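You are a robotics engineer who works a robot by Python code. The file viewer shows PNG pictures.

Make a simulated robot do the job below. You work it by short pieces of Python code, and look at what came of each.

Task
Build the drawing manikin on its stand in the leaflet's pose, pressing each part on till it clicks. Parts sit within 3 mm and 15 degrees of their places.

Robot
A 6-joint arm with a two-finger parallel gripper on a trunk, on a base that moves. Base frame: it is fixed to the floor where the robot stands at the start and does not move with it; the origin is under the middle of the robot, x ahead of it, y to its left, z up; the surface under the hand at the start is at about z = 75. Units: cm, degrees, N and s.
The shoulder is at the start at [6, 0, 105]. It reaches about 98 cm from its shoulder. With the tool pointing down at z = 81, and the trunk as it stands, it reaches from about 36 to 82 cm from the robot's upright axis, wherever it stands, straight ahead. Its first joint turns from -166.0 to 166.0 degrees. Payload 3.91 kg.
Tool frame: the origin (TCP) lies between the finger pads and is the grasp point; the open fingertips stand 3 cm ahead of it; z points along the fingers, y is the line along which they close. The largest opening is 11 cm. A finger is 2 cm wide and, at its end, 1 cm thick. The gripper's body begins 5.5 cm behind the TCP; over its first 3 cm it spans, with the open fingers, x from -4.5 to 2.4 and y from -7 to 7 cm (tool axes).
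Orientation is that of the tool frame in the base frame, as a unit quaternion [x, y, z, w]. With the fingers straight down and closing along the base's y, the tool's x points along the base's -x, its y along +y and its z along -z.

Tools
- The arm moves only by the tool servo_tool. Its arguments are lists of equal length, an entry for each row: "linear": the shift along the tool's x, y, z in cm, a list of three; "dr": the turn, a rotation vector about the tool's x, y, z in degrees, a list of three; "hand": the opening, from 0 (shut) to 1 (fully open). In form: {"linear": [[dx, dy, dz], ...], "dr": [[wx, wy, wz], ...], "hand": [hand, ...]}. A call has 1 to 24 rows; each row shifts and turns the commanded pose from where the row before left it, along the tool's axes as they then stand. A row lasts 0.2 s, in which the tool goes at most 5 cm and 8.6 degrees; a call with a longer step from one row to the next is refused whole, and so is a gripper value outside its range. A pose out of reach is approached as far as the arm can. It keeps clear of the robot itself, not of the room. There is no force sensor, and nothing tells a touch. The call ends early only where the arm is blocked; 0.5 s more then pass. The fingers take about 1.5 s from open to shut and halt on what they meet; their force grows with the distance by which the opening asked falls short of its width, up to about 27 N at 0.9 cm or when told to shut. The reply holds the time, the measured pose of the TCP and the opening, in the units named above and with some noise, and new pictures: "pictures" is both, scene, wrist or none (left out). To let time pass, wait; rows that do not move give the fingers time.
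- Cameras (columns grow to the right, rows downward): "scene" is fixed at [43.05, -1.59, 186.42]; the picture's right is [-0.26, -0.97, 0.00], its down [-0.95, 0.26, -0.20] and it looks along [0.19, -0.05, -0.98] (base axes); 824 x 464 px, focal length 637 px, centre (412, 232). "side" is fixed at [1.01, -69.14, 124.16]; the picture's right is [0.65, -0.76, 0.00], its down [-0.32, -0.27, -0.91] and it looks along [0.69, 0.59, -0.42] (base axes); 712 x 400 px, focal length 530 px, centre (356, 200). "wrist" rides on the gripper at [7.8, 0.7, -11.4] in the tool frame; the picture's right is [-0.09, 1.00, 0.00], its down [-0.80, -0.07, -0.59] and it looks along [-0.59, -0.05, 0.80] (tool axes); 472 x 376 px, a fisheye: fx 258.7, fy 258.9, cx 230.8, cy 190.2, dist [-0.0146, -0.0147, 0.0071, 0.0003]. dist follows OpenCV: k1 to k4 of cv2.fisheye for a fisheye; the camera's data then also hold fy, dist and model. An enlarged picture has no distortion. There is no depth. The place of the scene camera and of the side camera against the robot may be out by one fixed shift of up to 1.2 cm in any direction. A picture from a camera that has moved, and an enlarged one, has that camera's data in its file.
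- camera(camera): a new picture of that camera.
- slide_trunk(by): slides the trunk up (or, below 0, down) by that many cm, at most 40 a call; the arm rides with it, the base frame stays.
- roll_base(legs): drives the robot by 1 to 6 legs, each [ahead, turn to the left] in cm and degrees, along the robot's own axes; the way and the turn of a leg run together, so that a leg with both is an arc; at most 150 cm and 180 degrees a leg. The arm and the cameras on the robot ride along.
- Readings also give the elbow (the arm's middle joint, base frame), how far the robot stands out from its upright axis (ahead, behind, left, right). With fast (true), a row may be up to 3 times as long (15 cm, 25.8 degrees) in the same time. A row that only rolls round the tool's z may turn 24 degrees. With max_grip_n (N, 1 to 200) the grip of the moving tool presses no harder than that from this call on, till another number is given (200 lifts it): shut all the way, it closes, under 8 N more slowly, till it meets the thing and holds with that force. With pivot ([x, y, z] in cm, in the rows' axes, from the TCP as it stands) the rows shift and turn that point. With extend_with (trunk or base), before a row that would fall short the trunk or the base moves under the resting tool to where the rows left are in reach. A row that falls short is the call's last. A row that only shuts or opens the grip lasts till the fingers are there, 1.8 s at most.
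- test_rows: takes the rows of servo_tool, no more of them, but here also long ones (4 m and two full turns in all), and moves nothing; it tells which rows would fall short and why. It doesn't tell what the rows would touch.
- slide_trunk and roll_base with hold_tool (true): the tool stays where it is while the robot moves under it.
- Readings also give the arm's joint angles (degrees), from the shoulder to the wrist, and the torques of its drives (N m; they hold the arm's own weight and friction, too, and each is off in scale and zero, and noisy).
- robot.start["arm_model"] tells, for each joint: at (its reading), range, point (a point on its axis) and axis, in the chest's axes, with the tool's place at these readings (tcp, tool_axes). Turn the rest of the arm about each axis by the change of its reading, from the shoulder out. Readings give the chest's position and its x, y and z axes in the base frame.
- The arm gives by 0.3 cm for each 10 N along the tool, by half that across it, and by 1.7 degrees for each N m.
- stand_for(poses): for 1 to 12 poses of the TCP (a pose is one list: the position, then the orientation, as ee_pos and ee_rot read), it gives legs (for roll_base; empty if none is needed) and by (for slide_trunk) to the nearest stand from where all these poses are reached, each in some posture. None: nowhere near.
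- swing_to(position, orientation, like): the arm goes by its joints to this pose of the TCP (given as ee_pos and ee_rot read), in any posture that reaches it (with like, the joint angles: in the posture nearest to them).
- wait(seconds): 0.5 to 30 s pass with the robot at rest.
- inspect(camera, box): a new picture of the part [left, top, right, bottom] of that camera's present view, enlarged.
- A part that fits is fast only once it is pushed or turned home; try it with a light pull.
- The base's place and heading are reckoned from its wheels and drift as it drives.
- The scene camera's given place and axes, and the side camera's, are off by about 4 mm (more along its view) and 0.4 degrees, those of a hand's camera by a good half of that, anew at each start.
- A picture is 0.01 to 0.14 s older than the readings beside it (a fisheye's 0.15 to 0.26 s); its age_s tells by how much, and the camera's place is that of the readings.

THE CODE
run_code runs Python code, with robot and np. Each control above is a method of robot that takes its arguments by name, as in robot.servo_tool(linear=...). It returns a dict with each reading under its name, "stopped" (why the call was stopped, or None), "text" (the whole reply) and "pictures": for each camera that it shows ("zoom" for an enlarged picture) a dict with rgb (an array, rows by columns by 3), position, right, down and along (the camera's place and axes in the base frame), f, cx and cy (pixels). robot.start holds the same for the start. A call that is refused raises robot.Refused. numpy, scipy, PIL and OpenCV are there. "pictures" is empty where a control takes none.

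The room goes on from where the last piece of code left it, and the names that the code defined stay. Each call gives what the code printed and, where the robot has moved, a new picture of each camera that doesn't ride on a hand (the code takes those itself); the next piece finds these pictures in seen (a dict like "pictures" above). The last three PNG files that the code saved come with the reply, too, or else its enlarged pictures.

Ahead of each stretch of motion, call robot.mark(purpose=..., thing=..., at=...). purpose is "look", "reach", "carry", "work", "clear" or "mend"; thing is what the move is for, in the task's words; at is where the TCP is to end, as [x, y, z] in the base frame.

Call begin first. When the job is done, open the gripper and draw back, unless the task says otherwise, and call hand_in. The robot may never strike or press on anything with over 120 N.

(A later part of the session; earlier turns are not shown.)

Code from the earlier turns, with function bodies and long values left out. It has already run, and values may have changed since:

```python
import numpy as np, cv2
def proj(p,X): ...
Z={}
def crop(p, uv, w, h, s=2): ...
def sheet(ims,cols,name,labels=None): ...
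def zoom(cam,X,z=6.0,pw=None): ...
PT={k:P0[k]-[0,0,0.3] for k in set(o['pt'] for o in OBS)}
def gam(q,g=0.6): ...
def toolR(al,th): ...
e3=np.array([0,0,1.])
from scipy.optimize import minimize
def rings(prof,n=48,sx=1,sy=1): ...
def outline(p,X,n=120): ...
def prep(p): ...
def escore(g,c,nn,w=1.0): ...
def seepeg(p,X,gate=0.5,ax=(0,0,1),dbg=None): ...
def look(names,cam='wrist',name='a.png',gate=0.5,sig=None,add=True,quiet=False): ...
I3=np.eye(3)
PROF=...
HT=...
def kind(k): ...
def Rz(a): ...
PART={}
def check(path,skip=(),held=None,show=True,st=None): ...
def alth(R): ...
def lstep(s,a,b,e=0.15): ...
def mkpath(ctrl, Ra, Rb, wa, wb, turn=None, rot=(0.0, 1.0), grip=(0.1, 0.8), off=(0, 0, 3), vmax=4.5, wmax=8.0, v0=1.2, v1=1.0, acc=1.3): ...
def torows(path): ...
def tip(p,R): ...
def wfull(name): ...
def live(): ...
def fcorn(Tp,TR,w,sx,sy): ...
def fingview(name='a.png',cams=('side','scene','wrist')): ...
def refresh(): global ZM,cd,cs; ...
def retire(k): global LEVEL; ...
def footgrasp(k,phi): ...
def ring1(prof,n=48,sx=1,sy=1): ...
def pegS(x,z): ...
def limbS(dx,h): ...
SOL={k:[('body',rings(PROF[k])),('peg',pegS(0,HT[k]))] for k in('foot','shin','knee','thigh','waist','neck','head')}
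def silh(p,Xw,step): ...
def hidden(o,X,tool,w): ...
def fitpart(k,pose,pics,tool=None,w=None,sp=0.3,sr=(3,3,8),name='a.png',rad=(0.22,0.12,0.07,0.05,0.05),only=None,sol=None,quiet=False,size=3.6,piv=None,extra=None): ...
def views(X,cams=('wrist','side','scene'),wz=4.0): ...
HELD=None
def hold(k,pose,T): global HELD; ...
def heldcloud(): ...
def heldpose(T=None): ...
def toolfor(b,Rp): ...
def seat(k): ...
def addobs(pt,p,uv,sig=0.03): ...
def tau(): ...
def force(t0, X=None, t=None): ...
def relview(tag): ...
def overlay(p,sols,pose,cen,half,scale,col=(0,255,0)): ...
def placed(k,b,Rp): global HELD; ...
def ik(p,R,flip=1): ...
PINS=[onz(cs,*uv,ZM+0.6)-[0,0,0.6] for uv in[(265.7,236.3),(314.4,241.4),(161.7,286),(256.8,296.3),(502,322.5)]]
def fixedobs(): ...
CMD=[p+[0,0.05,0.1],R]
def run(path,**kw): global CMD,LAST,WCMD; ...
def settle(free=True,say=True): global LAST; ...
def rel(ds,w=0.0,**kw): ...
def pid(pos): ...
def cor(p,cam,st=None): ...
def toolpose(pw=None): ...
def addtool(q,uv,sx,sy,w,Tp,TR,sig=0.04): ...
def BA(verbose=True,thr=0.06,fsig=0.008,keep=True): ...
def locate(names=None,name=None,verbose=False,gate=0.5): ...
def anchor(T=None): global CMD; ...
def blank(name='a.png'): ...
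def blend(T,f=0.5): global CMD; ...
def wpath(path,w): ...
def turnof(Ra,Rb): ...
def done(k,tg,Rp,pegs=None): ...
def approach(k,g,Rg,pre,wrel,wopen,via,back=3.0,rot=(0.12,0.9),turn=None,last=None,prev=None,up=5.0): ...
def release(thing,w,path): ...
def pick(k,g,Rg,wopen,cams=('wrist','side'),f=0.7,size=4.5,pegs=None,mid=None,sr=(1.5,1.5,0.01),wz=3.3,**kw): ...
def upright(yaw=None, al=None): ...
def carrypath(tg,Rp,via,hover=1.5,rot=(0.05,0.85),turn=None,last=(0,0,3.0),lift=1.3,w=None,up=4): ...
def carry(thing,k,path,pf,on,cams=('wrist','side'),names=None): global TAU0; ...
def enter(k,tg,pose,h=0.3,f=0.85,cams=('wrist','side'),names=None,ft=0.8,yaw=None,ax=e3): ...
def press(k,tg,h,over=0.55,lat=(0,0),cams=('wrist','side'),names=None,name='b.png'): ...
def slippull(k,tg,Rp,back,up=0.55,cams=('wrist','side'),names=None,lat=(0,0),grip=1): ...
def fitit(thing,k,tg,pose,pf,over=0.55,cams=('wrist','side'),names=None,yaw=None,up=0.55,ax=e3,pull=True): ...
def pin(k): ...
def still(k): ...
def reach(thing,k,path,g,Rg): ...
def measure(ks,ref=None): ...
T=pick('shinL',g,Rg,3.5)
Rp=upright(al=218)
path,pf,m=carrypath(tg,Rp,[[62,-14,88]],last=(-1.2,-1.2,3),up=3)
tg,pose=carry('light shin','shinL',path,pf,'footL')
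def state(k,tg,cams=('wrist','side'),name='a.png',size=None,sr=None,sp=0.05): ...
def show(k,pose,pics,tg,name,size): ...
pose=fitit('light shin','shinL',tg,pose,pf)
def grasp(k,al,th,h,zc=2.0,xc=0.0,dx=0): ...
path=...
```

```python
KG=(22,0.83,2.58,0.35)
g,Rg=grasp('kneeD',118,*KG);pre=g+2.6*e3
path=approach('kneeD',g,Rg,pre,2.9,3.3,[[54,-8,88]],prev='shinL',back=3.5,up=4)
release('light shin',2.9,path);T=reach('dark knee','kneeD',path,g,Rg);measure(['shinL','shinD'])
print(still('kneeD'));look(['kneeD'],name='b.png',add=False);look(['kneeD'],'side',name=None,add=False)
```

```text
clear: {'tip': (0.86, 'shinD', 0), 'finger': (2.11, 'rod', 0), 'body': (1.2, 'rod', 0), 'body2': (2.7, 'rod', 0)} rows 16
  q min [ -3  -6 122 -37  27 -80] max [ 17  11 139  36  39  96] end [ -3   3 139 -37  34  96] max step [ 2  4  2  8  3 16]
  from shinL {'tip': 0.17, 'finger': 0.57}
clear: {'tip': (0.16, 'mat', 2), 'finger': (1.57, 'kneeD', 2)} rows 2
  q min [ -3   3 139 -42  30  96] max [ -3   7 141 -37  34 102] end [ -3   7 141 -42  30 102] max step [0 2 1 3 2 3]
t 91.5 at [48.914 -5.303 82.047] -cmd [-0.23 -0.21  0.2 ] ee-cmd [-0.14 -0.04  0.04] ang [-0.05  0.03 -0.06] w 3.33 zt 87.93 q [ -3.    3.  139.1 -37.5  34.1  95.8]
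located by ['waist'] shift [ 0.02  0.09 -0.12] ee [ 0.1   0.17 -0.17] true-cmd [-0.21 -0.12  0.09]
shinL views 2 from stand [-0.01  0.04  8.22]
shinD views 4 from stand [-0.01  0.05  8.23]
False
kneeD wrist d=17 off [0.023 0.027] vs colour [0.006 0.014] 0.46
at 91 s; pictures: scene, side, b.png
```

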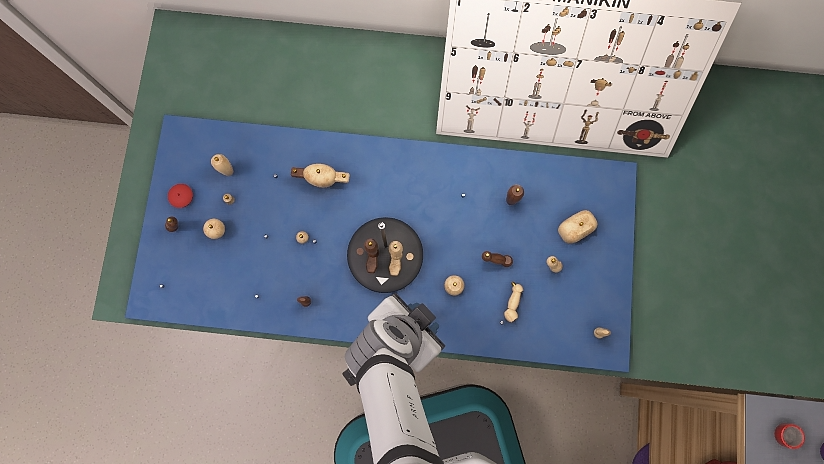

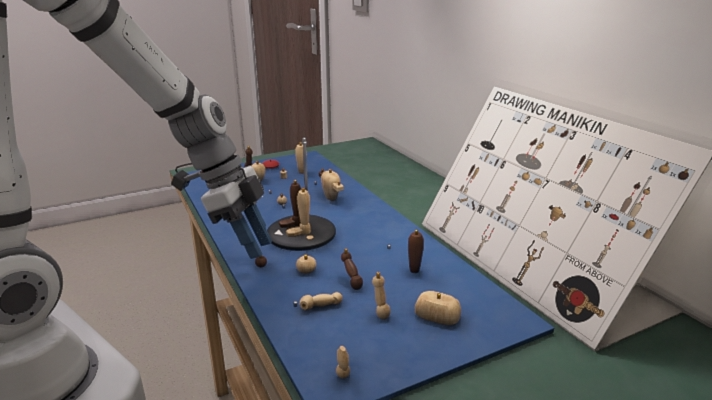

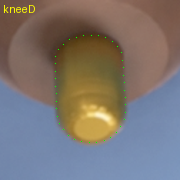

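```python
look(['kneeD'],name=None,quiet=True);BA(False);refresh()
PINS.append(pin('kneeD'));g,Rg=grasp('kneeD',118,*KG);T=pick('kneeD',g,Rg,3.3,size=2.5,wz=4.5,f=0.9);blend(T,0.4)
tg=seat('shinD');Rp=upright(al=110)
path,pf,m=carrypath(tg,Rp,[[53,-2,88],[59,3,91]],last=(-0.8,1.2,2.5),up=4,hover=1.5)
```

```text
t 93.6 at [49.141 -5.096 79.163] -cmd [-0.01 -0.   -0.08] ee-cmd [ 0.21  0.26 -0.14] ang [-0.05  0.07  0.01] w 1.96 zt 87.93 q [ -3.2   7.1 140.2 -42.8  30.2 102.2]
located by [] shift [ 0.11  0.13 -0.03] ee [ 0.22  0.27 -0.05] true-cmd [ 0.1   0.13 -0.11]
kneeD fit base [49.57  -5.565 75.824] shift [ 0.115  0.095 -0.07 ] turn [0.3 0.  0. ] tilt [ 0.  -0.3] yaw 0.0 sd [0.02 0.04 0.03] [1.2 1.1 0. ] med|e| 0.013
in hand [0.61  0.004 3.327]
clear: {'tip': (1.02, 'rod', 8), 'finger': (1.8, 'rod', 8), 'body': (2.27, 'rod', 8), 'held': (0.65, 'pins', 0)} rows 8
  q min [-13   0 109 -40  32  92] max [ -3  14 140 -26  60  99] end [ -9  14 109 -27  56  94] max step [3 4 7 4 7 4]
clear: {'tip': (0.32, 'shinD', 0), 'finger': (1.8, 'rod', 0), 'body': (1.0, 'rod', 0), 'body2': (3.91, 'rod', 0)} rows 1
  q min [ -9  15 110 -27  54  95] max [ -9  15 110 -27  54  95] end [ -9  15 110 -27  54  95] max step [0 0 0 0 0 0]
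  lean [110.   22.3]
at 94 s; pictures: scene, side, a.png
```

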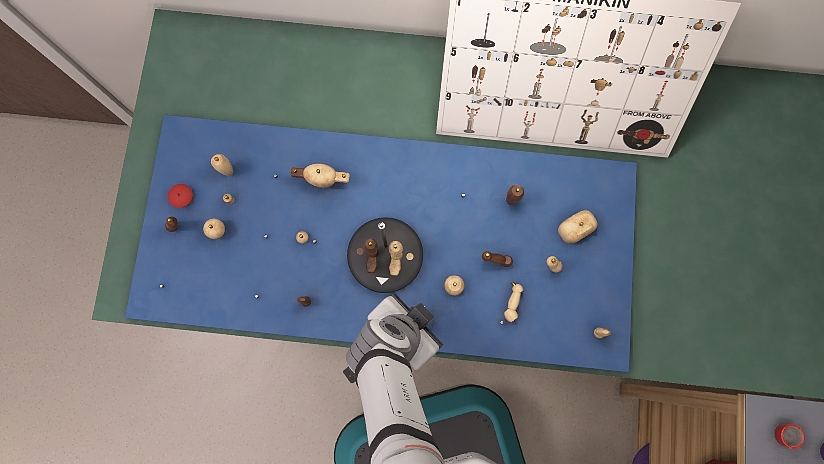

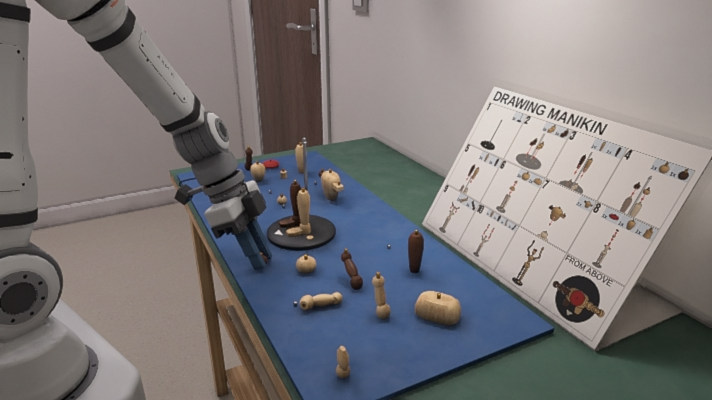

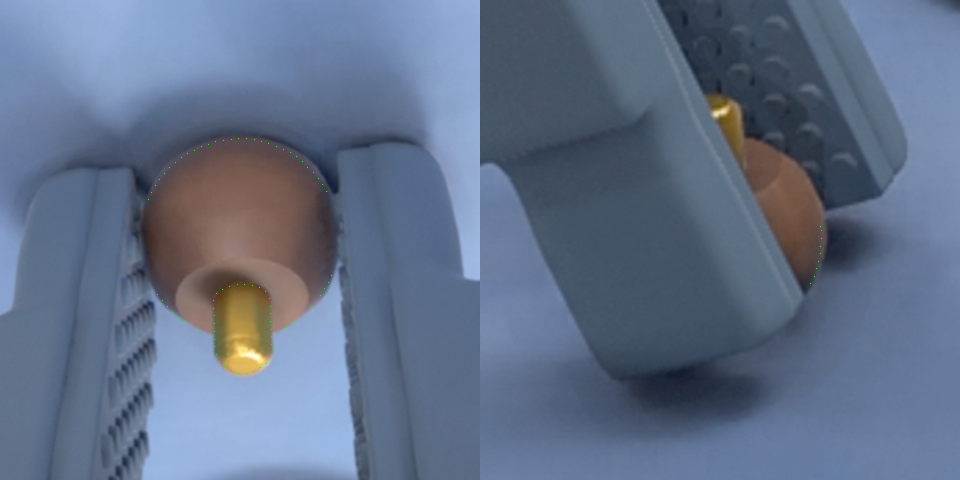

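```python
CMD[0]=CMD[0]-np.array([0.04,0.04,-0.03])
path,pf,m=carrypath(tg,Rp,[[53,-2,88],[59,3,91]],last=(-0.8,1.2,2.5),up=4,hover=1.5)
tg,pose=carry('dark knee','kneeD',path,pf,'shinD');pose=state('kneeD',tg,sp=0.15)
```

```text
clear: {'tip': (1.02, 'rod', 8), 'finger': (1.8, 'rod', 8), 'body': (2.27, 'rod', 8), 'held': (0.69, 'pins', 0)} rows 8
  q min [-13   0 109 -40  32  92] max [ -3  14 140 -26  60  99] end [ -9  14 109 -27  56  94] max step [3 4 7 4 7 4]
clear: {'tip': (0.32, 'shinD', 0), 'finger': (1.8, 'rod', 0), 'body': (1.0, 'rod', 0), 'body2': (3.91, 'rod', 0)} rows 1
  q min [ -9  15 110 -27  54  95] max [ -9  15 110 -27  54  95] end [ -9  15 110 -27  54  95] max step [0 0 0 0 0 0]
  lean [110.   22.3]
t 96.3 at [62.424 -0.213 90.435] -cmd [ 0.07 -0.11  0.09] ee-cmd [ 0.23 -0.09 -0.13] ang [0.17 0.05 0.23] w 1.96 zt 87.93 q [ -8.8  13.9 108.5 -26.4  56.1  93.3]
located by ['shL', 'shD', 'chest', 'upD', 'waist', 'shinD'] shift [ 0.08  0.05 -0.08] ee [ 0.17  0.02 -0.23] true-cmd [ 0.15 -0.05  0.01]
hand says [ 0.14 -0.05  1.51] part says [0.13 0.02 1.55] tilt [ 0.1 -0.8] yaw -7.8
hand says [ 0.14 -0.05  1.51] part says [0.13 0.04 1.56] tilt [-0.1 -0.5] yaw -7.8
at 96 s; pictures: scene, side, a.png
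```

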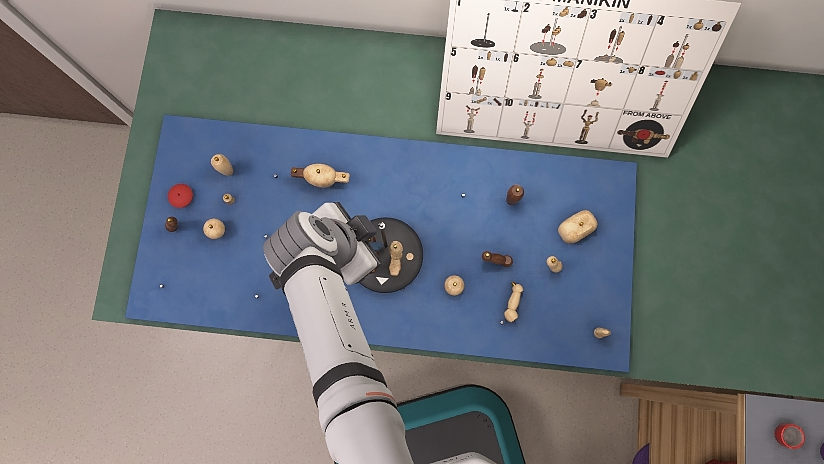

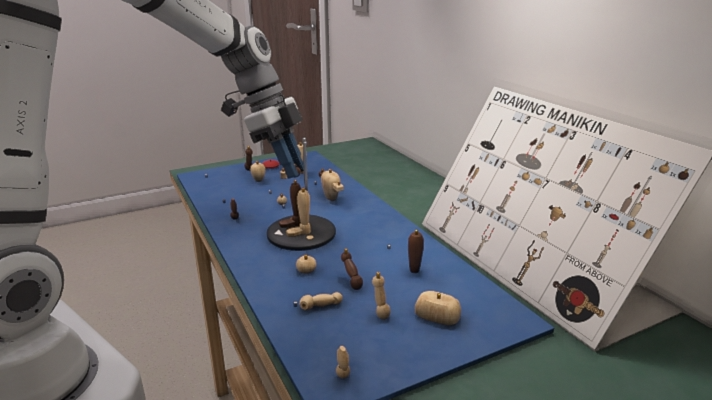

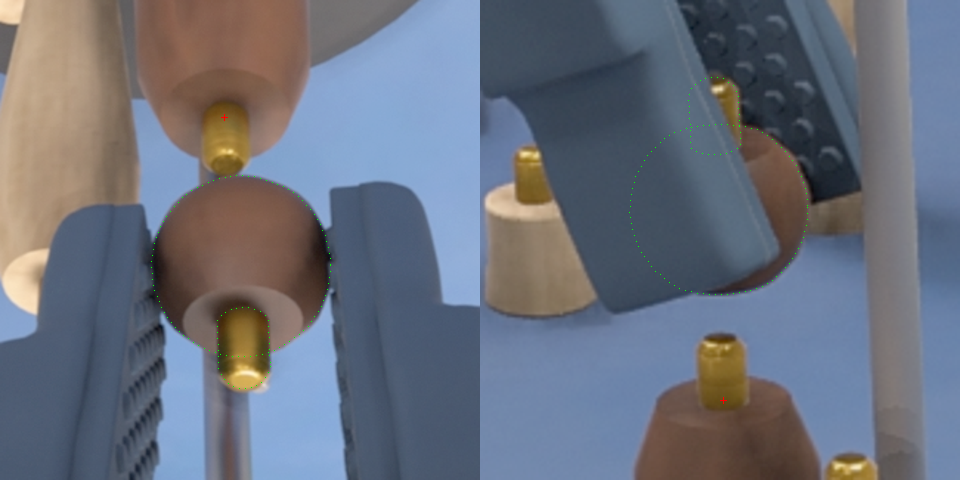

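```python
pose=fitit('dark knee','kneeD',tg,pose,pf,up=0.5)
```

```text
in hand [0.671 0.023 3.245]
t 97.8 at [62.365 -0.284 89.015] -cmd [ 0.12 -0.17 -0.06] ee-cmd [ 0.23 -0.09 -0.07] ang [0.04 0.15 0.29] w 1.96 zt 87.93 q [ -8.9  14.7 109.7 -27.5  54.5  94.6]
  res 184 upD wrist [-0.035 -0.056]
located by ['shL', 'shD', 'chest', 'upD', 'waist'] shift [0.01 0.05 0.  ] ee [ 0.12  0.07 -0.02] true-cmd [ 0.13 -0.12 -0.05]
F [-0.1  1.8  0.2]
hand says [-0.   -0.07  0.24] part says [ 0.   -0.06  0.23] tilt [-0.  -0.3] yaw -7.7
t 99.2 at [62.213 -0.179 88.899] -cmd [-0.04 -0.08  0.61] ee-cmd [ 0.27 -0.02  0.45] ang [-0.08 -0.21  0.29] w 1.96 zt 87.94 q [ -9.2  15.  109.9 -28.   54.2  95.4]
  res 184 upD wrist [-0.033 -0.055]
located by ['shL', 'shD', 'chest', 'upD', 'waist'] shift [ 0.13  0.04 -0.12] ee [ 0.31  0.07 -0.16] true-cmd [ 0.1  -0.05  0.49]
pressed F [-1.1 -0.5  9.2]
hand says [-0.01  0.02  0.  ] part says [-0.01  0.01 -0.01] tilt [-0.1 -0.1] yaw -7.7
t 101.4 at [62.322 -0.228 89.223] -cmd [ 0.07 -0.13 -0.02] ee-cmd [ 0.25  0.05 -0.16] ang [ 0.02  0.26 -0.26] w 2.05 zt 87.93 q [ -9.1  14.8 109.3 -27.5  55.2  95. ]
  res 184 upD wrist [-0.033 -0.055]
located by ['shL', 'shD', 'chest', 'upD', 'waist'] shift [ 0.09  0.08 -0.03] ee [ 0.18  0.19 -0.14] true-cmd [ 0.16 -0.05 -0.05]
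pull F [ 0.2 -0.  -1.9] hand says [0.02 0.02 0.41]
part says [ 0.03 -0.   -0.01] tilt [ 0.2 -0.4] yaw -7.7
at 101 s; pictures: scene, side, b.png, a.png
```

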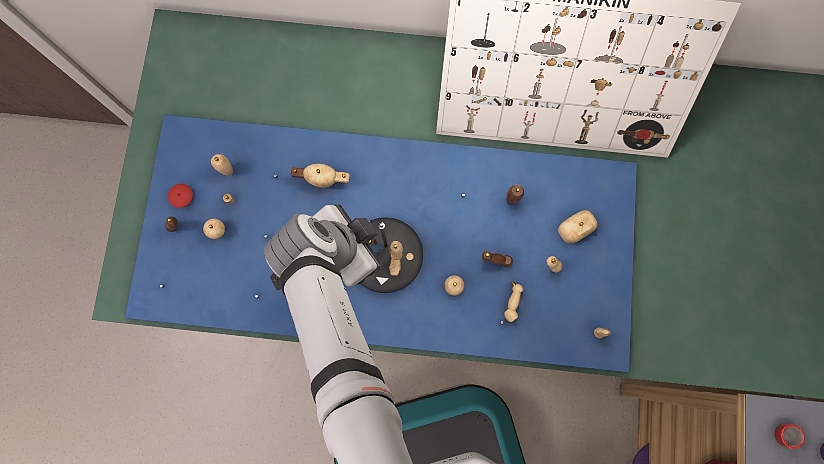

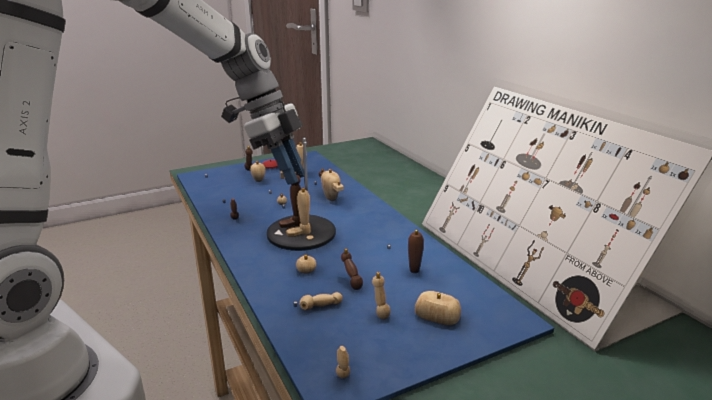

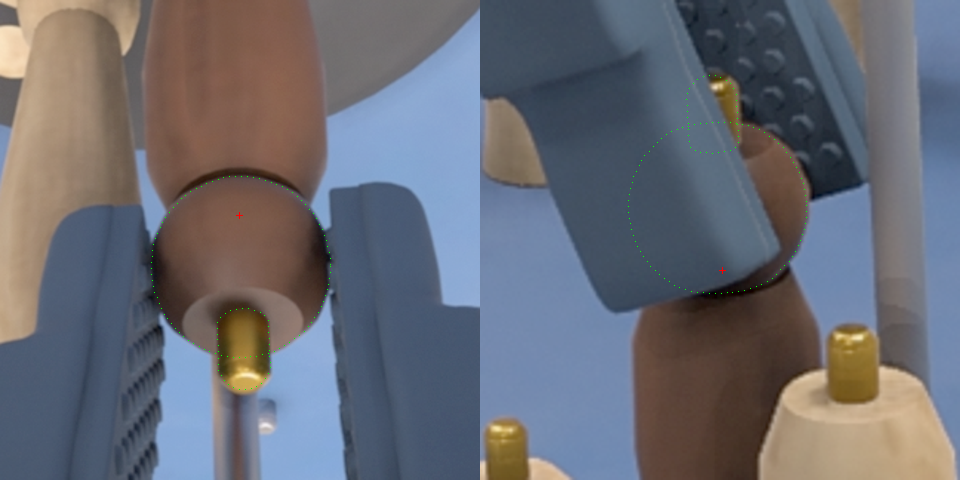

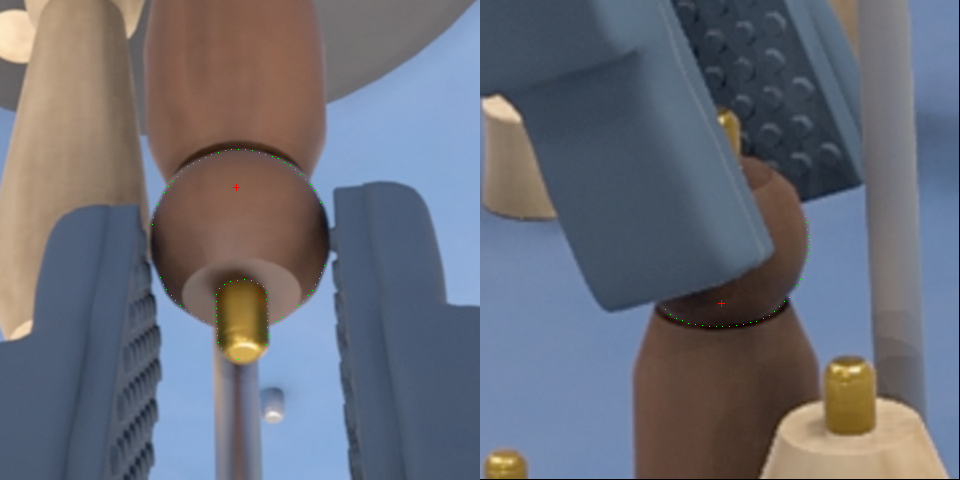

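```python
done('kneeD',tg,Rz(0));print(PINS[1]-PART['kneeL'][0])
for al in(195,205):
    g,Rg=grasp('kneeL',al,*KG);pre=g+2.8*e3
    path=approach('kneeL',g,Rg,pre,2.8,3.2,[[63,8,91]],prev='kneeD',back=3.5,up=6,rot=(0.2,0.95))
```

```text
[-1.313 -1.883  0.088]
clear: {'tip': (0.8, 'shinD', 0), 'finger': (2.07, 'rod', 0), 'body': (1.36, 'rod', 0), 'body2': (4.32, 'rod', 0)} rows 14
  q min [-17  12 106 -28  24  -9] max [ -9  21 113   4  61  96] end [-10  21 113   4  24  -9] max step [ 3  2  3  7  4 14]
  from kneeD {'tip': 0.26, 'finger': 1.46}
clear: {'tip': (0.16, 'mat', 2), 'finger': (1.53, 'kneeL', 2), 'body': (3.39, 'kneeD', 2), 'body2': (3.09, 'kneeD', 2)} rows 2
  q min [-10  21 113   4  21  -9] max [-10  24 114   5  24  -9] end [-10  24 114   5  21  -9] max step [0 1 1 0 2 0]
clear: {'tip': (0.8, 'shinD', 0), 'finger': (2.07, 'rod', 0), 'body': (1.36, 'rod', 0), 'body2': (4.32, 'rod', 0)} rows 15
  q min [-16  12 106 -28  26 -28] max [ -8  21 112  14  61  96] end [ -8  21 112  14  26 -28] max step [ 3  2  3  7  4 15]
  from kneeD {'tip': 0.26, 'finger': 1.46}
clear: {'tip': (0.16, 'mat', 2), 'finger': (1.53, 'kneeL', 2), 'body': (3.54, 'kneeD', 2), 'body2': (2.96, 'kneeD', 2), 'wrist': (4.56, 'rod', 2)} rows 2
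  q min [ -8  21 112  14  22 -31] max [ -8  24 113  16  26 -28] end [ -8  24 113  16  22 -31] max step [0 1 1 1 2 1]
at 101 s; pictures: none, as the robot has not moved
```

```python
g,Rg=grasp('kneeL',195,*KG);pre=g+2.8*e3
path=approach('kneeL',g,Rg,pre,2.8,3.2,[[63,8,91]],prev='kneeD',back=3.5,up=6,rot=(0.2,0.95))
release('dark knee',2.8,path);T=reach('light knee','kneeL',path,g,Rg);measure(['kneeD'])
def still(k):
    r=seepeg(zoom('wrist',PT[k]),PT[k]);print('wrist sees',k,None if r is None else r[1].round(2));ok=r is not None and np.hypot(*r[1])<0.17
    if ok: look([k],name=None,quiet=True);BA(False);refresh()
    return ok
assert still('kneeL')
g,Rg=grasp('kneeL',195,*KG);T=pick('kneeL',g,Rg,3.2,size=2.5,wz=4.5,f=0.9,cams=('wrist','side'));blend(T,0.4)
tg=seat('shinL');Rp=upright(al=214)
path,pf,m=carrypath(tg,Rp,[[65,10,91],[55,4,93],[56,-5,92]],last=(-1.2,-0.8,2.5),up=6,hover=1.5)
```

```text
clear: {'tip': (0.8, 'shinD', 0), 'finger': (2.07, 'rod', 0), 'body': (1.36, 'rod', 0), 'body2': (4.32, 'rod', 0)} rows 14
  q min [-17  12 106 -28  24  -9] max [ -9  21 113   4  61  96] end [-10  21 113   4  24  -9] max step [ 3  2  3  7  4 14]
  from kneeD {'tip': 0.26, 'finger': 1.46}
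clear: {'tip': (0.16, 'mat', 2), 'finger': (1.53, 'kneeL', 2), 'body': (3.39, 'kneeD', 2), 'body2': (3.09, 'kneeD', 2)} rows 2
  q min [-10  21 113   4  21  -9] max [-10  24 114   5  24  -9] end [-10  24 114   5  21  -9] max step [0 1 1 0 2 0]
t 106.0 at [68.114 10.279 82.178] -cmd [ 0.11 -0.04  0.14] ee-cmd [ 0.19 -0.06  0.09] ang [-0.15 -0.22  0.07] w 3.17 zt 87.93 q [-10.1  21.4 112.1   4.2  24.4  -8.4]
located by ['shL', 'neck'] shift [ 0.04  0.05 -0.02] ee [ 0.08 -0.02 -0.05] true-cmd [0.15 0.   0.11]
kneeD views 2 from stand [-0.01  0.05  9.84]
wrist sees kneeL [-0.01  0.  ]
t 108.0 at [67.962 10.387 79.352] -cmd [-0.04  0.07  0.11] ee-cmd [ 0.13 -0.16  0.12] ang [-0.03  0.24  0.08] w 2.02 zt 87.93 q [-10.   24.1 113.2   5.5  21.1  -9.8]
located by [] shift [ 0.09 -0.11  0.01] ee [ 0.18 -0.23  0.02] true-cmd [ 0.04 -0.04  0.12]
kneeL fit base [68.575 10.437 75.92 ] shift [-0.052 -0.046  0.028] turn [-0.4  0.4 -0. ] tilt [0.4 0.4] yaw -0.0 sd [0.05 0.02 0.04] [1.  1.2 0. ] med|e| 0.013
in hand [0.767 0.02  3.399]
clear: {'tip': (1.1, 'rod', 11), 'finger': (1.8, 'rod', 11), 'body': (2.33, 'rod', 11), 'body2': (3.37, 'kneeD', 0), 'held': (0.86, 'shinL', 11)} rows 11
  q min [-10  -5 111   4  23 -63] max [ 14  23 123  24  48  -8] end [ 13   7 117  24  43 -63] max step [ 7  6  4  4  5 12]
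clear: {'tip': (0.38, 'shinL', 0), 'finger': (1.8, 'rod', 0), 'body': (0.99, 'rod', 1), 'body2': (3.95, 'rod', 1)} rows 1
  q min [ 13   8 118  25  41 -64] max [ 13   8 118  25  41 -64] end [ 13   8 118  25  41 -64] max step [0 0 0 0 0 0]
  lean [214.   22.2]
at 108 s; pictures: scene, side, a.png
```

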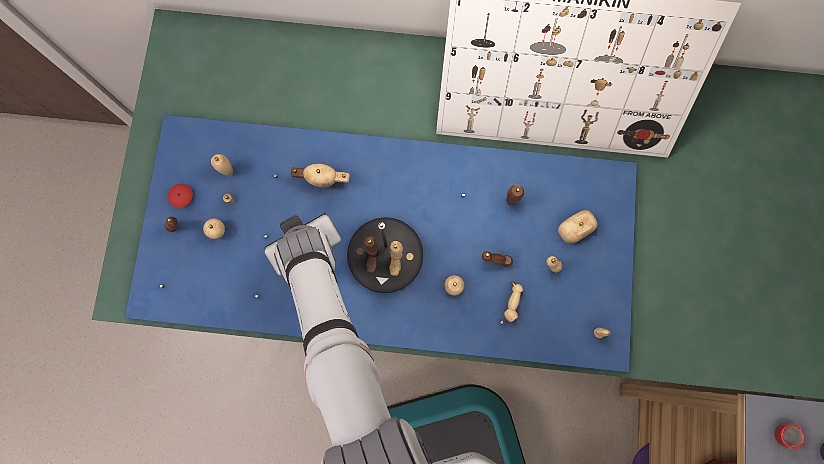

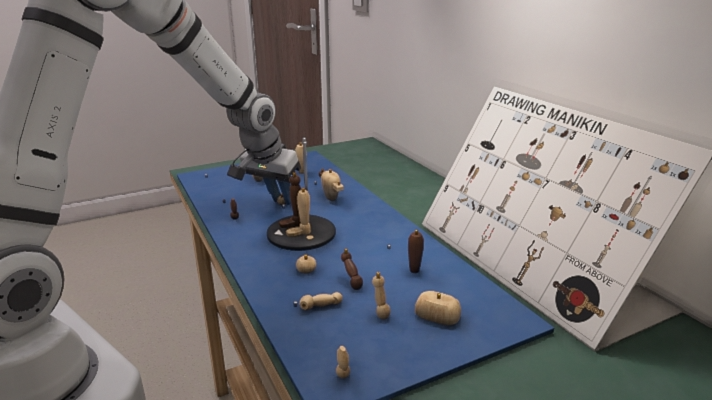

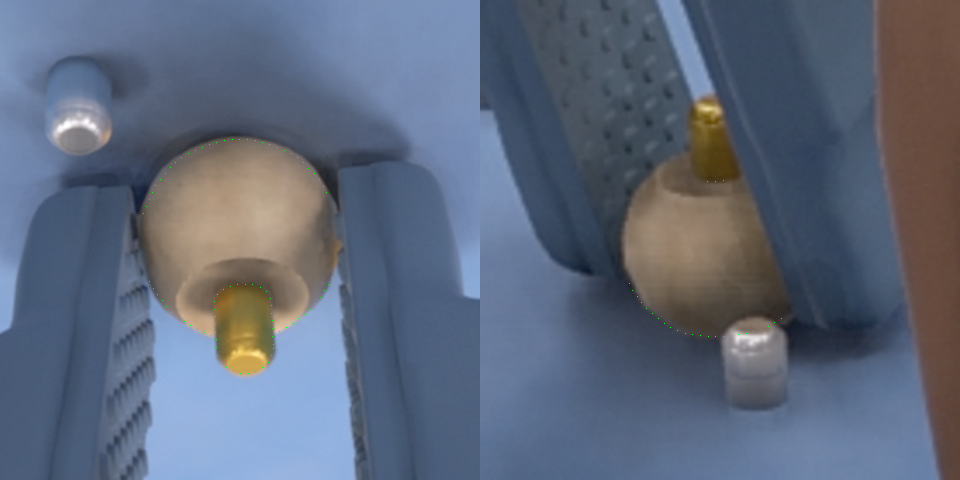

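```python
tg,pose=carry('light knee','kneeL',path,pf,'shinL');pose=state('kneeL',tg,sp=0.12)
```

```text
t 111.4 at [60.751 -4.965 90.365] -cmd [ 0.06 -0.12 -0.09] ee-cmd [ 0.19 -0.14 -0.16] ang [ 0.03 -0.12 -0.05] w 2.02 zt 87.93 q [ 13.2   7.5 117.2  24.7  42.6 -63.4]
located by ['shD', 'chest', 'neck', 'shinL'] shift [ 0.03 -0.02 -0.07] ee [ 0.14 -0.03 -0.06] true-cmd [ 0.09 -0.14 -0.16]
hand says [ 0.1  -0.14  1.34] part says [ 0.06 -0.16  1.35] tilt [0.1 0.4] yaw 18.9
hand says [ 0.1  -0.14  1.34] part says [ 0.03 -0.19  1.37] tilt [-0.1  0.3] yaw 18.9
at 111 s; pictures: scene, side, a.png
```

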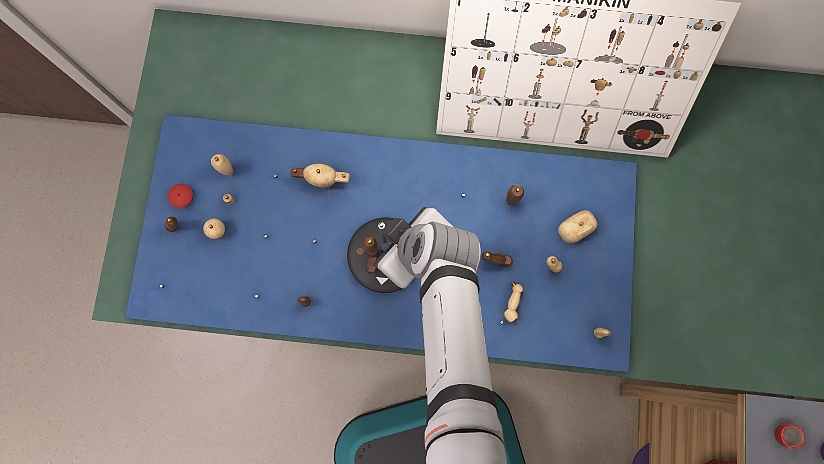

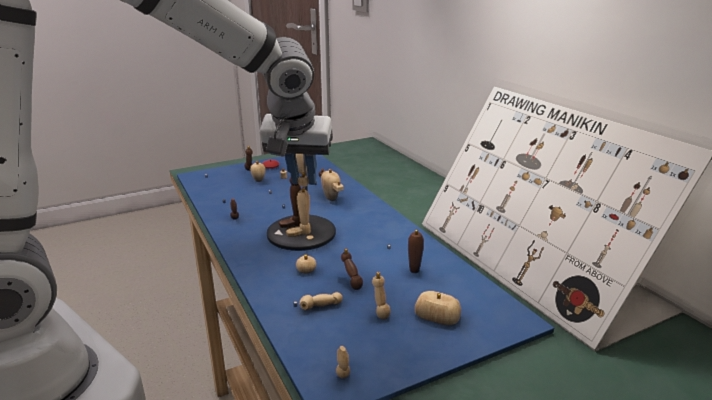

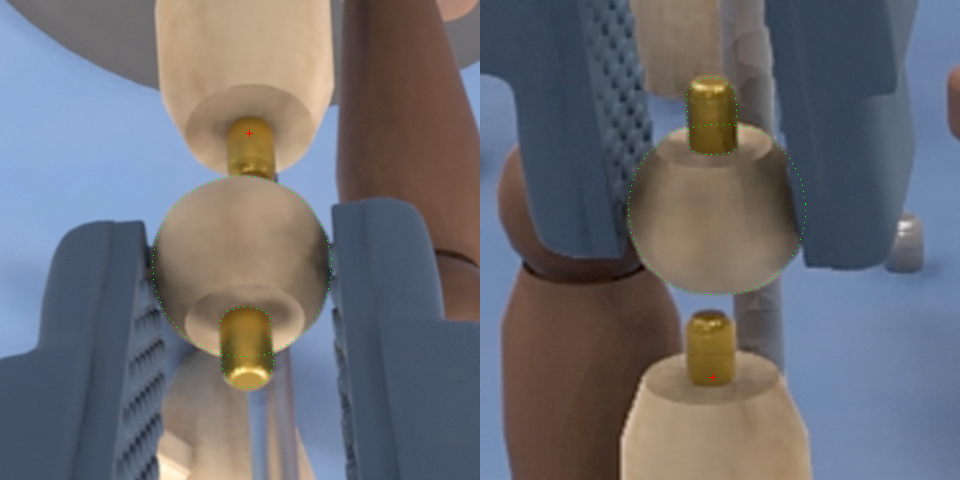

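```python
pose=fitit('light knee','kneeL',tg,pose,pf,up=0.5)
```

```text
in hand [0.825 0.019 3.341]
t 112.8 at [60.615 -4.713 89.188] -cmd [-0.06 -0.01 -0.2 ] ee-cmd [ 0.12 -0.14 -0.22] ang [ 0.15  0.07 -0.03] w 2.02 zt 87.93 q [ 13.    8.4 118.   25.7  41.4 -64.5]
located by ['chest'] shift [ 0.11 -0.09  0.01] ee [ 0.17 -0.14 -0.02] true-cmd [ 0.06 -0.1  -0.19]
F [ 0.5 -0.2 -0.1]
hand says [-0.04  0.01  0.27] part says [-0.04  0.    0.28] tilt [0.4 0.2] yaw 18.9
t 114.1 at [60.642 -4.694 88.999] -cmd [-0.03  0.01  0.44] ee-cmd [ 0.04 -0.08  0.37] ang [ 0.16 -0.56 -0.15] w 2.02 zt 87.94 q [ 13.    8.4 118.7  26.4  40.3 -65.1]
located by ['chest'] shift [ 0.02 -0.07 -0.09] ee [ 0.07 -0.1  -0.08] true-cmd [-0.01 -0.06  0.35]
pressed F [ 2.6 -2.5  8.9]
hand says [-0.06  0.05 -0.01] part says [-0.07  0.05  0.01] tilt [0.  0.2] yaw 18.8
t 116.5 at [60.647 -4.806 89.327] -cmd [-0.05 -0.1  -0.18] ee-cmd [-0.02 -0.08 -0.19] ang [-0.25  0.01 -0.25] w 2.08 zt 87.93 q [ 12.8   8.1 118.2  25.1  41.1 -63.6]
located by [] shift [ 0.01  0.01 -0.01] ee [ 0.02  0.02 -0.02] true-cmd [-0.03 -0.09 -0.19]
pull F [ 1.9 -2.6 -1.2] hand says [-0.1  -0.    0.39]
part says [-0.14 -0.04  0.07] tilt [-0.1  0.5] yaw 18.8
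at 116 s; pictures: scene, side, b.png, a.png
```

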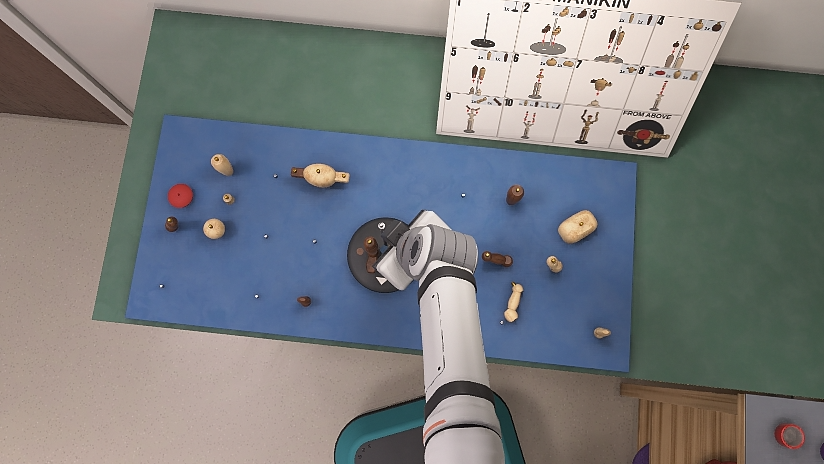

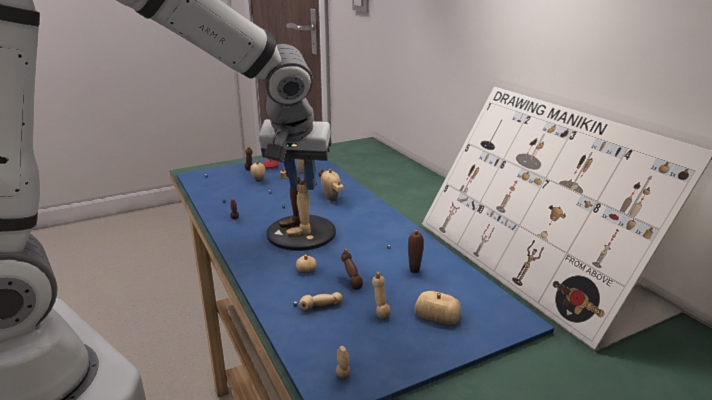

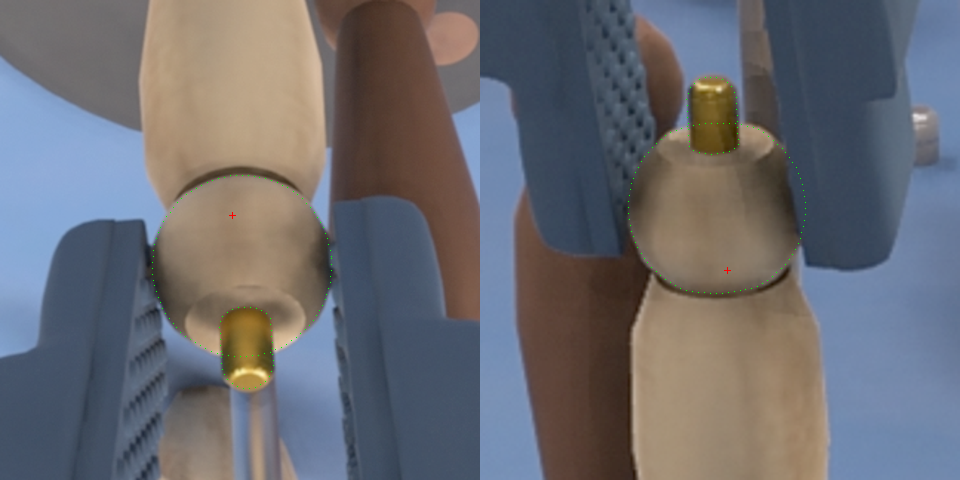

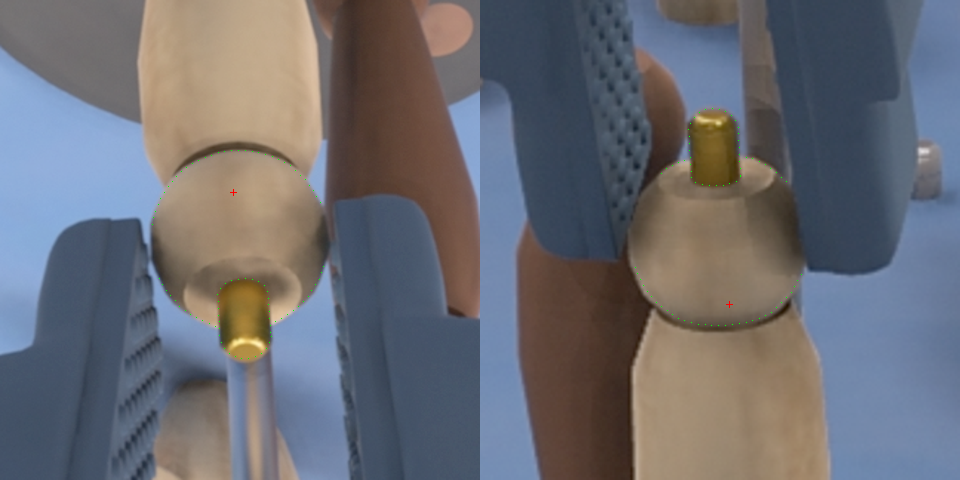

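```python
done('kneeL',tg,Rz(0))
TG=(20,5.45,2.0)
g,Rg=grasp('thighD',185,*TG);pre=g+3.6*e3
path=approach('thighD',g,Rg,pre,2.8,3.9,[[59,-14,93]],prev='kneeL',back=3.5,up=5)
for k,al in(('kneeD',110),('kneeL',222)):
    Rpl=toolR(al,20);pp=seat(k)+5.45*e3-2.0*Rpl[:,2];check([(pp,Rpl,2.55),(pp,Rpl,3.3)])
```

```text
clear: {'tip': (0.89, 'kneeD', 0), 'finger': (1.88, 'rod', 0), 'body': (1.42, 'rod', 0), 'body2': (4.42, 'rod', 0)} rows 9
  q min [ 13   5 101  17  41 -65] max [ 32  22 118  25  49 -47] end [ 32  22 102  18  41 -49] max step [4 4 4 2 3 5]
  from kneeL {'tip': 0.3, 'finger': 1.57}
clear: {'tip': (0.64, 'thighD', 3), 'finger': (0.92, 'thighD', 3)} rows 3
  q min [ 32  22 102  18  37 -52] max [ 32  25 104  20  41 -49] end [ 32  25 104  20  37 -52] max step [0 1 1 1 2 1]
clear: {'tip': (1.27, 'rod', 0), 'finger': (1.72, 'rod', 0)} rows 1
  q min [ -8  11 105 -22  62  88] max [ -8  11 105 -22  62  88] end [ -8  11 105 -22  62  88] max step [0 0 0 0 0 0]
clear: {'tip': (1.16, 'rod', 0), 'finger': (1.64, 'rod', 0)} rows 1
  q min [ 13   6 111  21  53 -66] max [ 13   6 111  21  53 -66] end [ 13   6 111  21  53 -66] max step [0 0 0 0 0 0]
at 116 s; pictures: none, as the robot has not moved
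```

```python
release('light knee',2.8,path);T=reach('dark thigh','thighD',path,g,Rg);measure(['kneeL','kneeD'])
assert still('thighD')
PINS.append(pin('thighD'));g,Rg=grasp('thighD',185,*TG);T=pick('thighD',g,Rg,3.9,size=4.8,f=0.9);blend(T,0.4)
tg=seat('kneeD');Rp=upright(al=112)
path,pf,m=carrypath(tg,Rp,[[59,-20,94],[52,-6,98],[57,3,98]],last=(-1.5,1.5,2.0),up=6,hover=1.5,rot=(0.1,0.9))
```

```text
t 120.0 at [ 64.648 -26.732  86.756] -cmd [-0.04 -0.11 -0.08] ee-cmd [-0.   -0.18 -0.18] ang [ 0.21 -0.27 -0.04] w 3.86 zt 87.93 q [ 32.1  22.5 101.6  18.8  41.2 -49.5]
located by ['shL', 'shD', 'chest', 'upD', 'pelvis'] shift [ 0.    0.   -0.09] ee [ 0.04 -0.07 -0.1 ] true-cmd [-0.04 -0.11 -0.17]
kneeL views 2 from stand [-0.01  0.05  9.84]
kneeD views 4 from stand [-0.01  0.05  9.84]
wrist sees thighD [0.02 0.  ]
t 122.2 at [ 64.574 -26.604  83.039] -cmd [-0.12  0.02 -0.2 ] ee-cmd [-0.02  0.1  -0.26] ang [-0.14  0.47 -0.1 ] w 2.53 zt 87.93 q [ 31.7  25.2 103.7  19.4  36.8 -50.7]
located by ['shL', 'upD', 'pelvis'] shift [ 0.12  0.08 -0.02] ee [ 0.11  0.07 -0.06] true-cmd [-0.    0.1  -0.22]
thighD fit base [ 65.3   -26.599  75.922] shift [-0.08  -0.033  0.016] turn [-1.6  0.4 -0. ] tilt [0.4 1.6] yaw -0.0 sd [0.03 0.01 0.02] [0.2 0.3 0. ] med|e| 0.017
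in hand [ 1.81  -0.114  6.889]
clear: {'tip': (1.07, 'rod', 14), 'finger': (1.93, 'rod', 14), 'held': (0.66, 'rod', 14)} rows 14
  q min [-11  -8 102 -22  38 -50] max [ 32  24 118  19  66  87] end [ -8  10 105 -22  61  86] max step [ 7  6  5  6  5 16]
clear: {'tip': (1.18, 'rod', 0), 'finger': (1.67, 'rod', 0)} rows 1
  q min [ -8  10 106 -22  59  87] max [ -8  10 106 -22  59  87] end [ -8  10 106 -22  59  87] max step [0 0 0 0 0 0]
  lean [112.  20.]
at 122 s; pictures: scene, side, a.png
```

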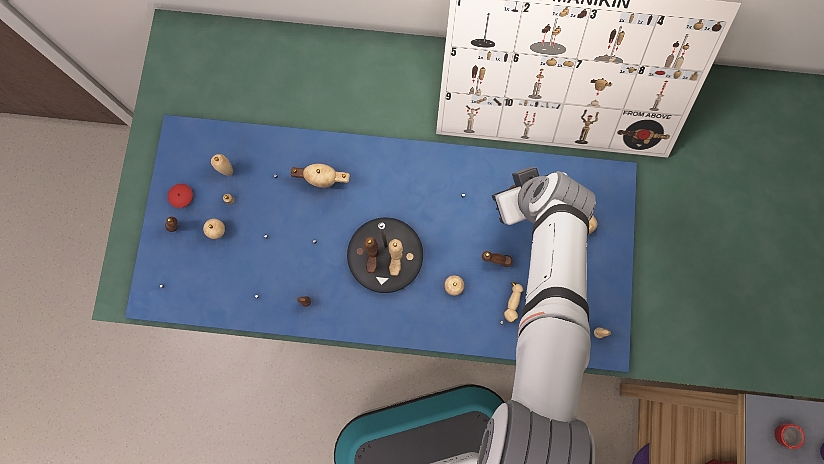

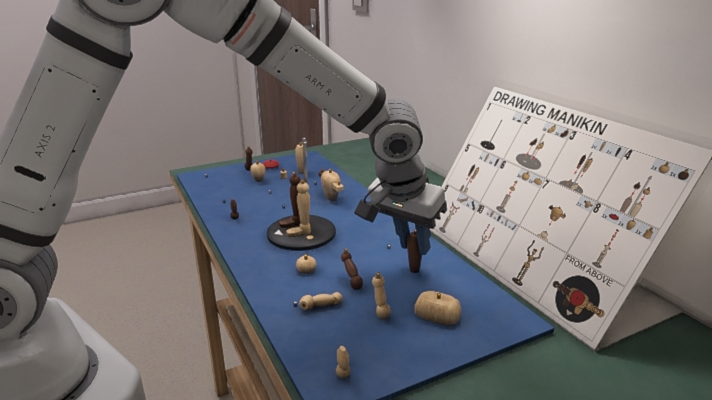

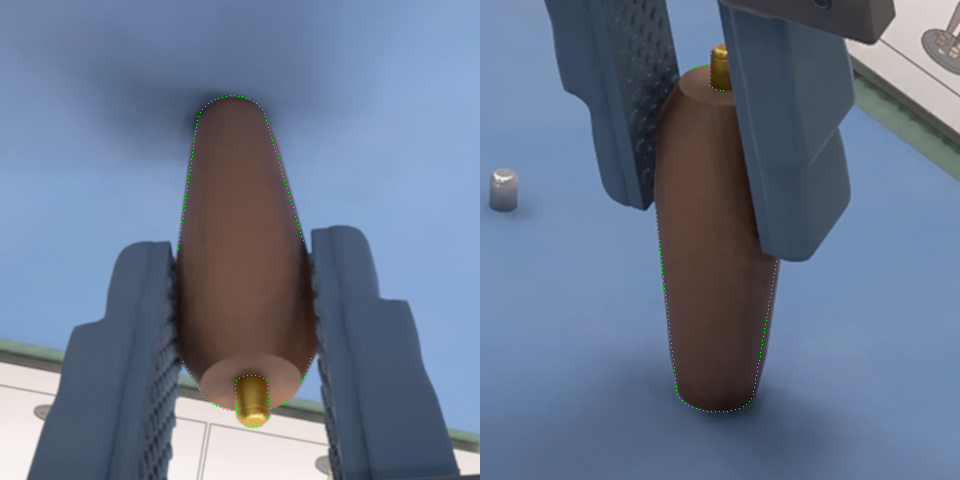

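```python
def fitprof(prof,pics,b,freez=True):
    prof=np.array(prof,float);n=len(prof)
    def pr(v): 
        z=prof[:,0].copy()
        if freez: z[1:-1]+=v[n:]*3
        return list(zip(z,prof[:,1]+v[:n]))
    def sc_(v):
        t=0
        for p in pics:
            c,nn=outline(p,rings(pr(v))+b,300);t+=escore(prep(p),c,nn,1.0)
        return -t+0.3*np.sum(v**2)
    r=minimize(sc_,np.zeros(2*n-2 if freez else n),method='Powell',bounds=[(-0.14,0.14)]*(2*n-2 if freez else n),options=dict(xtol=3e-3,ftol=1e-4));return [(round(a,2),round(c,3)) for a,c in pr(r.x)],r.fun,sc_(0*r.x)
def zc(k,cam):
    p=dict(Z[k][cam+'0']);p.pop('g',None);return cor(p,cam)
bT=[v for k,v in PT.items() if k.startswith('thighD#')][0]-[0,0,7.34]
new={}
new['thigh']=fitprof([(0,0.76),(1.1,0.98),(4.5,1.32),(6.1,1.28),(7.0,0.9)],[zc('thighD','side')],bT)
new['head']=fitprof(PROF['head'],[zc('head','side'),zc('head','scene')],PART['head'][0])
new['neck']=fitprof(PROF['neck'],[zc('neck','side'),zc('neck','scene')],PART['neck'][0],False)
print(new)
for k in new: PROF[k]=[(float(a),float(b)) for a,b in new[k][0]];SOL[k]=[('body',rings(PROF[k])),('peg',pegS(0,HT[k]))]
sheet([overlay(zc(k,'side'),SOL[kind(k)],(b,I3),b+HT[kind(k)]/2*e3,HT[kind(k)]/2+1.3,480) for k,b in[('thighD',bT),('head',PART['head'][0]),('neck',PART['neck'][0]),('waist',PART['waist'][0])]],4,'b.png')
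pose=fitpart('thighD',(bT,I3),views(bT+3.5*e3,('wrist','side'),3.3),T,size=4.8,sp=0.1,sr=(1.5,1.5,0.01));hold('thighD',pose,T)
```

```text
{'thigh': ([(np.float64(0.0), np.float64(0.799)), (np.float64(1.09), np.float64(0.993)), (np.float64(4.5), np.float64(1.336)), (np.float64(6.13), np.float64(1.289)), (np.float64(7.0), np.float64(0.876))], np.float64(-0.477002148295327), np.float64(-0.45444273948669434)), 'head': ([(np.float64(0.0), np.float64(0.8)), (np.float64(0.84), np.float64(1.28)), (np.float64(2.18), np.float64(1.699)), (np.float64(3.05), np.float64(1.706)), (np.float64(3.76), np.float64(1.433)), (np.float64(4.17), np.float64(0.952)), (np.float64(4.2), np.float64(0.5))], np.float64(-1.025860463958858), np.float64(-0.5744237303733826)), 'neck': ([(np.float64(0.0), np.float64(0.844)), (np.float64(1.6), np.float64(0.733))], np.float64(-0.8703544077325226), np.float64(-0.8389394283294678))}
thighD fit base [ 65.386 -26.58   75.903] shift [ 0.015 -0.005 -0.006] turn [-1.5  0.1  0. ] tilt [0.1 1.5] yaw -0.0 sd [0.02 0.01 0.02] [0.2 0.3 0. ] med|e| 0.006
in hand [ 1.734 -0.102  6.936]
at 122 s; pictures: b.png, a.png
```

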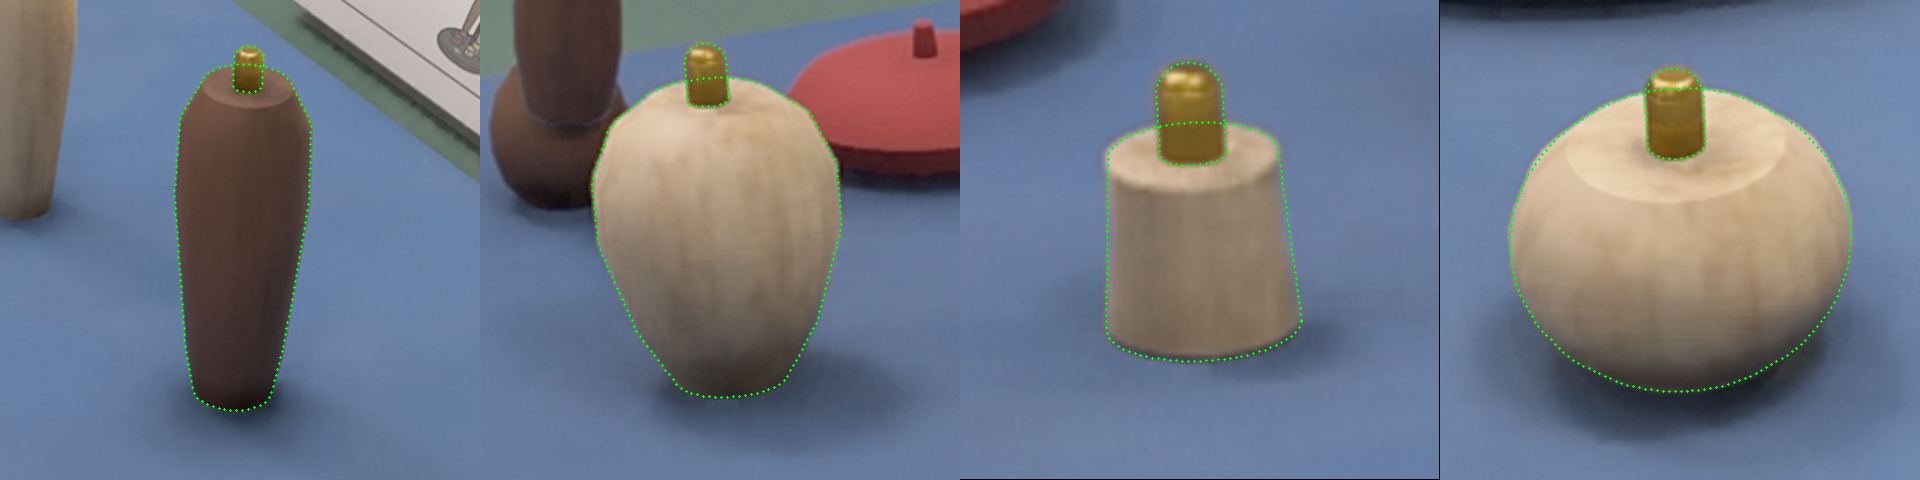

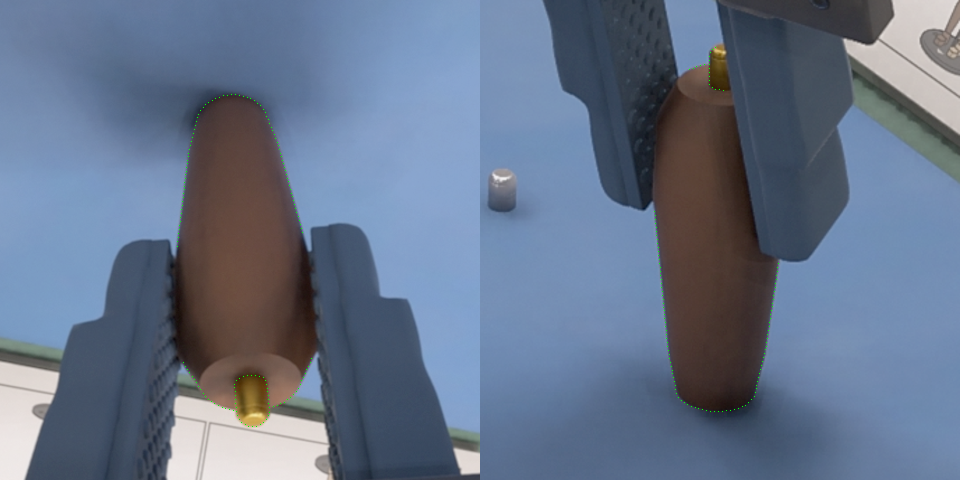

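```python
tg=seat('kneeD');Rp=upright(al=112)
path,pf,m=carrypath(tg,Rp,[[59,-20,94],[52,-6,98],[57,3,98]],last=(-1.5,1.5,2.0),up=6,hover=1.5,rot=(0.1,0.9))
assert m>0.5
tg,pose=carry('dark thigh','thighD',path,pf,'kneeD')
```

```text
clear: {'tip': (1.13, 'rod', 14), 'finger': (1.99, 'rod', 14), 'held': (0.66, 'rod', 14)} rows 14
  q min [-11  -8 102 -22  38 -50] max [ 32  24 118  19  66  87] end [ -8  10 105 -22  61  86] max step [ 7  6  5  6  5 16]
clear: {'tip': (1.24, 'rod', 0), 'finger': (1.73, 'rod', 0)} rows 1
  q min [ -8  10 106 -22  59  87] max [ -8  10 106 -22  59  87] end [ -8  10 106 -22  59  87] max step [0 0 0 0 0 0]
  lean [112.   19.8]
t 126.2 at [61.82  -0.239 95.689] -cmd [-0.43 -0.11 -0.08] ee-cmd [-0.29 -0.23 -0.24] ang [-0.07  0.17  0.26] w 2.53 zt 87.93 q [ -7.6   9.3 105.4 -21.7  60.8  85.7]
  res 225 foreL wrist [-0.032  0.054]
located by ['shL', 'shD', 'chest', 'upD', 'pelvis', 'foreL', 'waist', 'kneeD', 'kneeL'] shift [-0.   -0.07 -0.07] ee [ 0.14 -0.12 -0.16] true-cmd [-0.43 -0.18 -0.14]
hand says [-0.45 -0.18  1.36] part says [-0.44 -0.17  1.36] tilt [0.  0.1] yaw -72.6
at 126 s; pictures: scene, side, a.png
```

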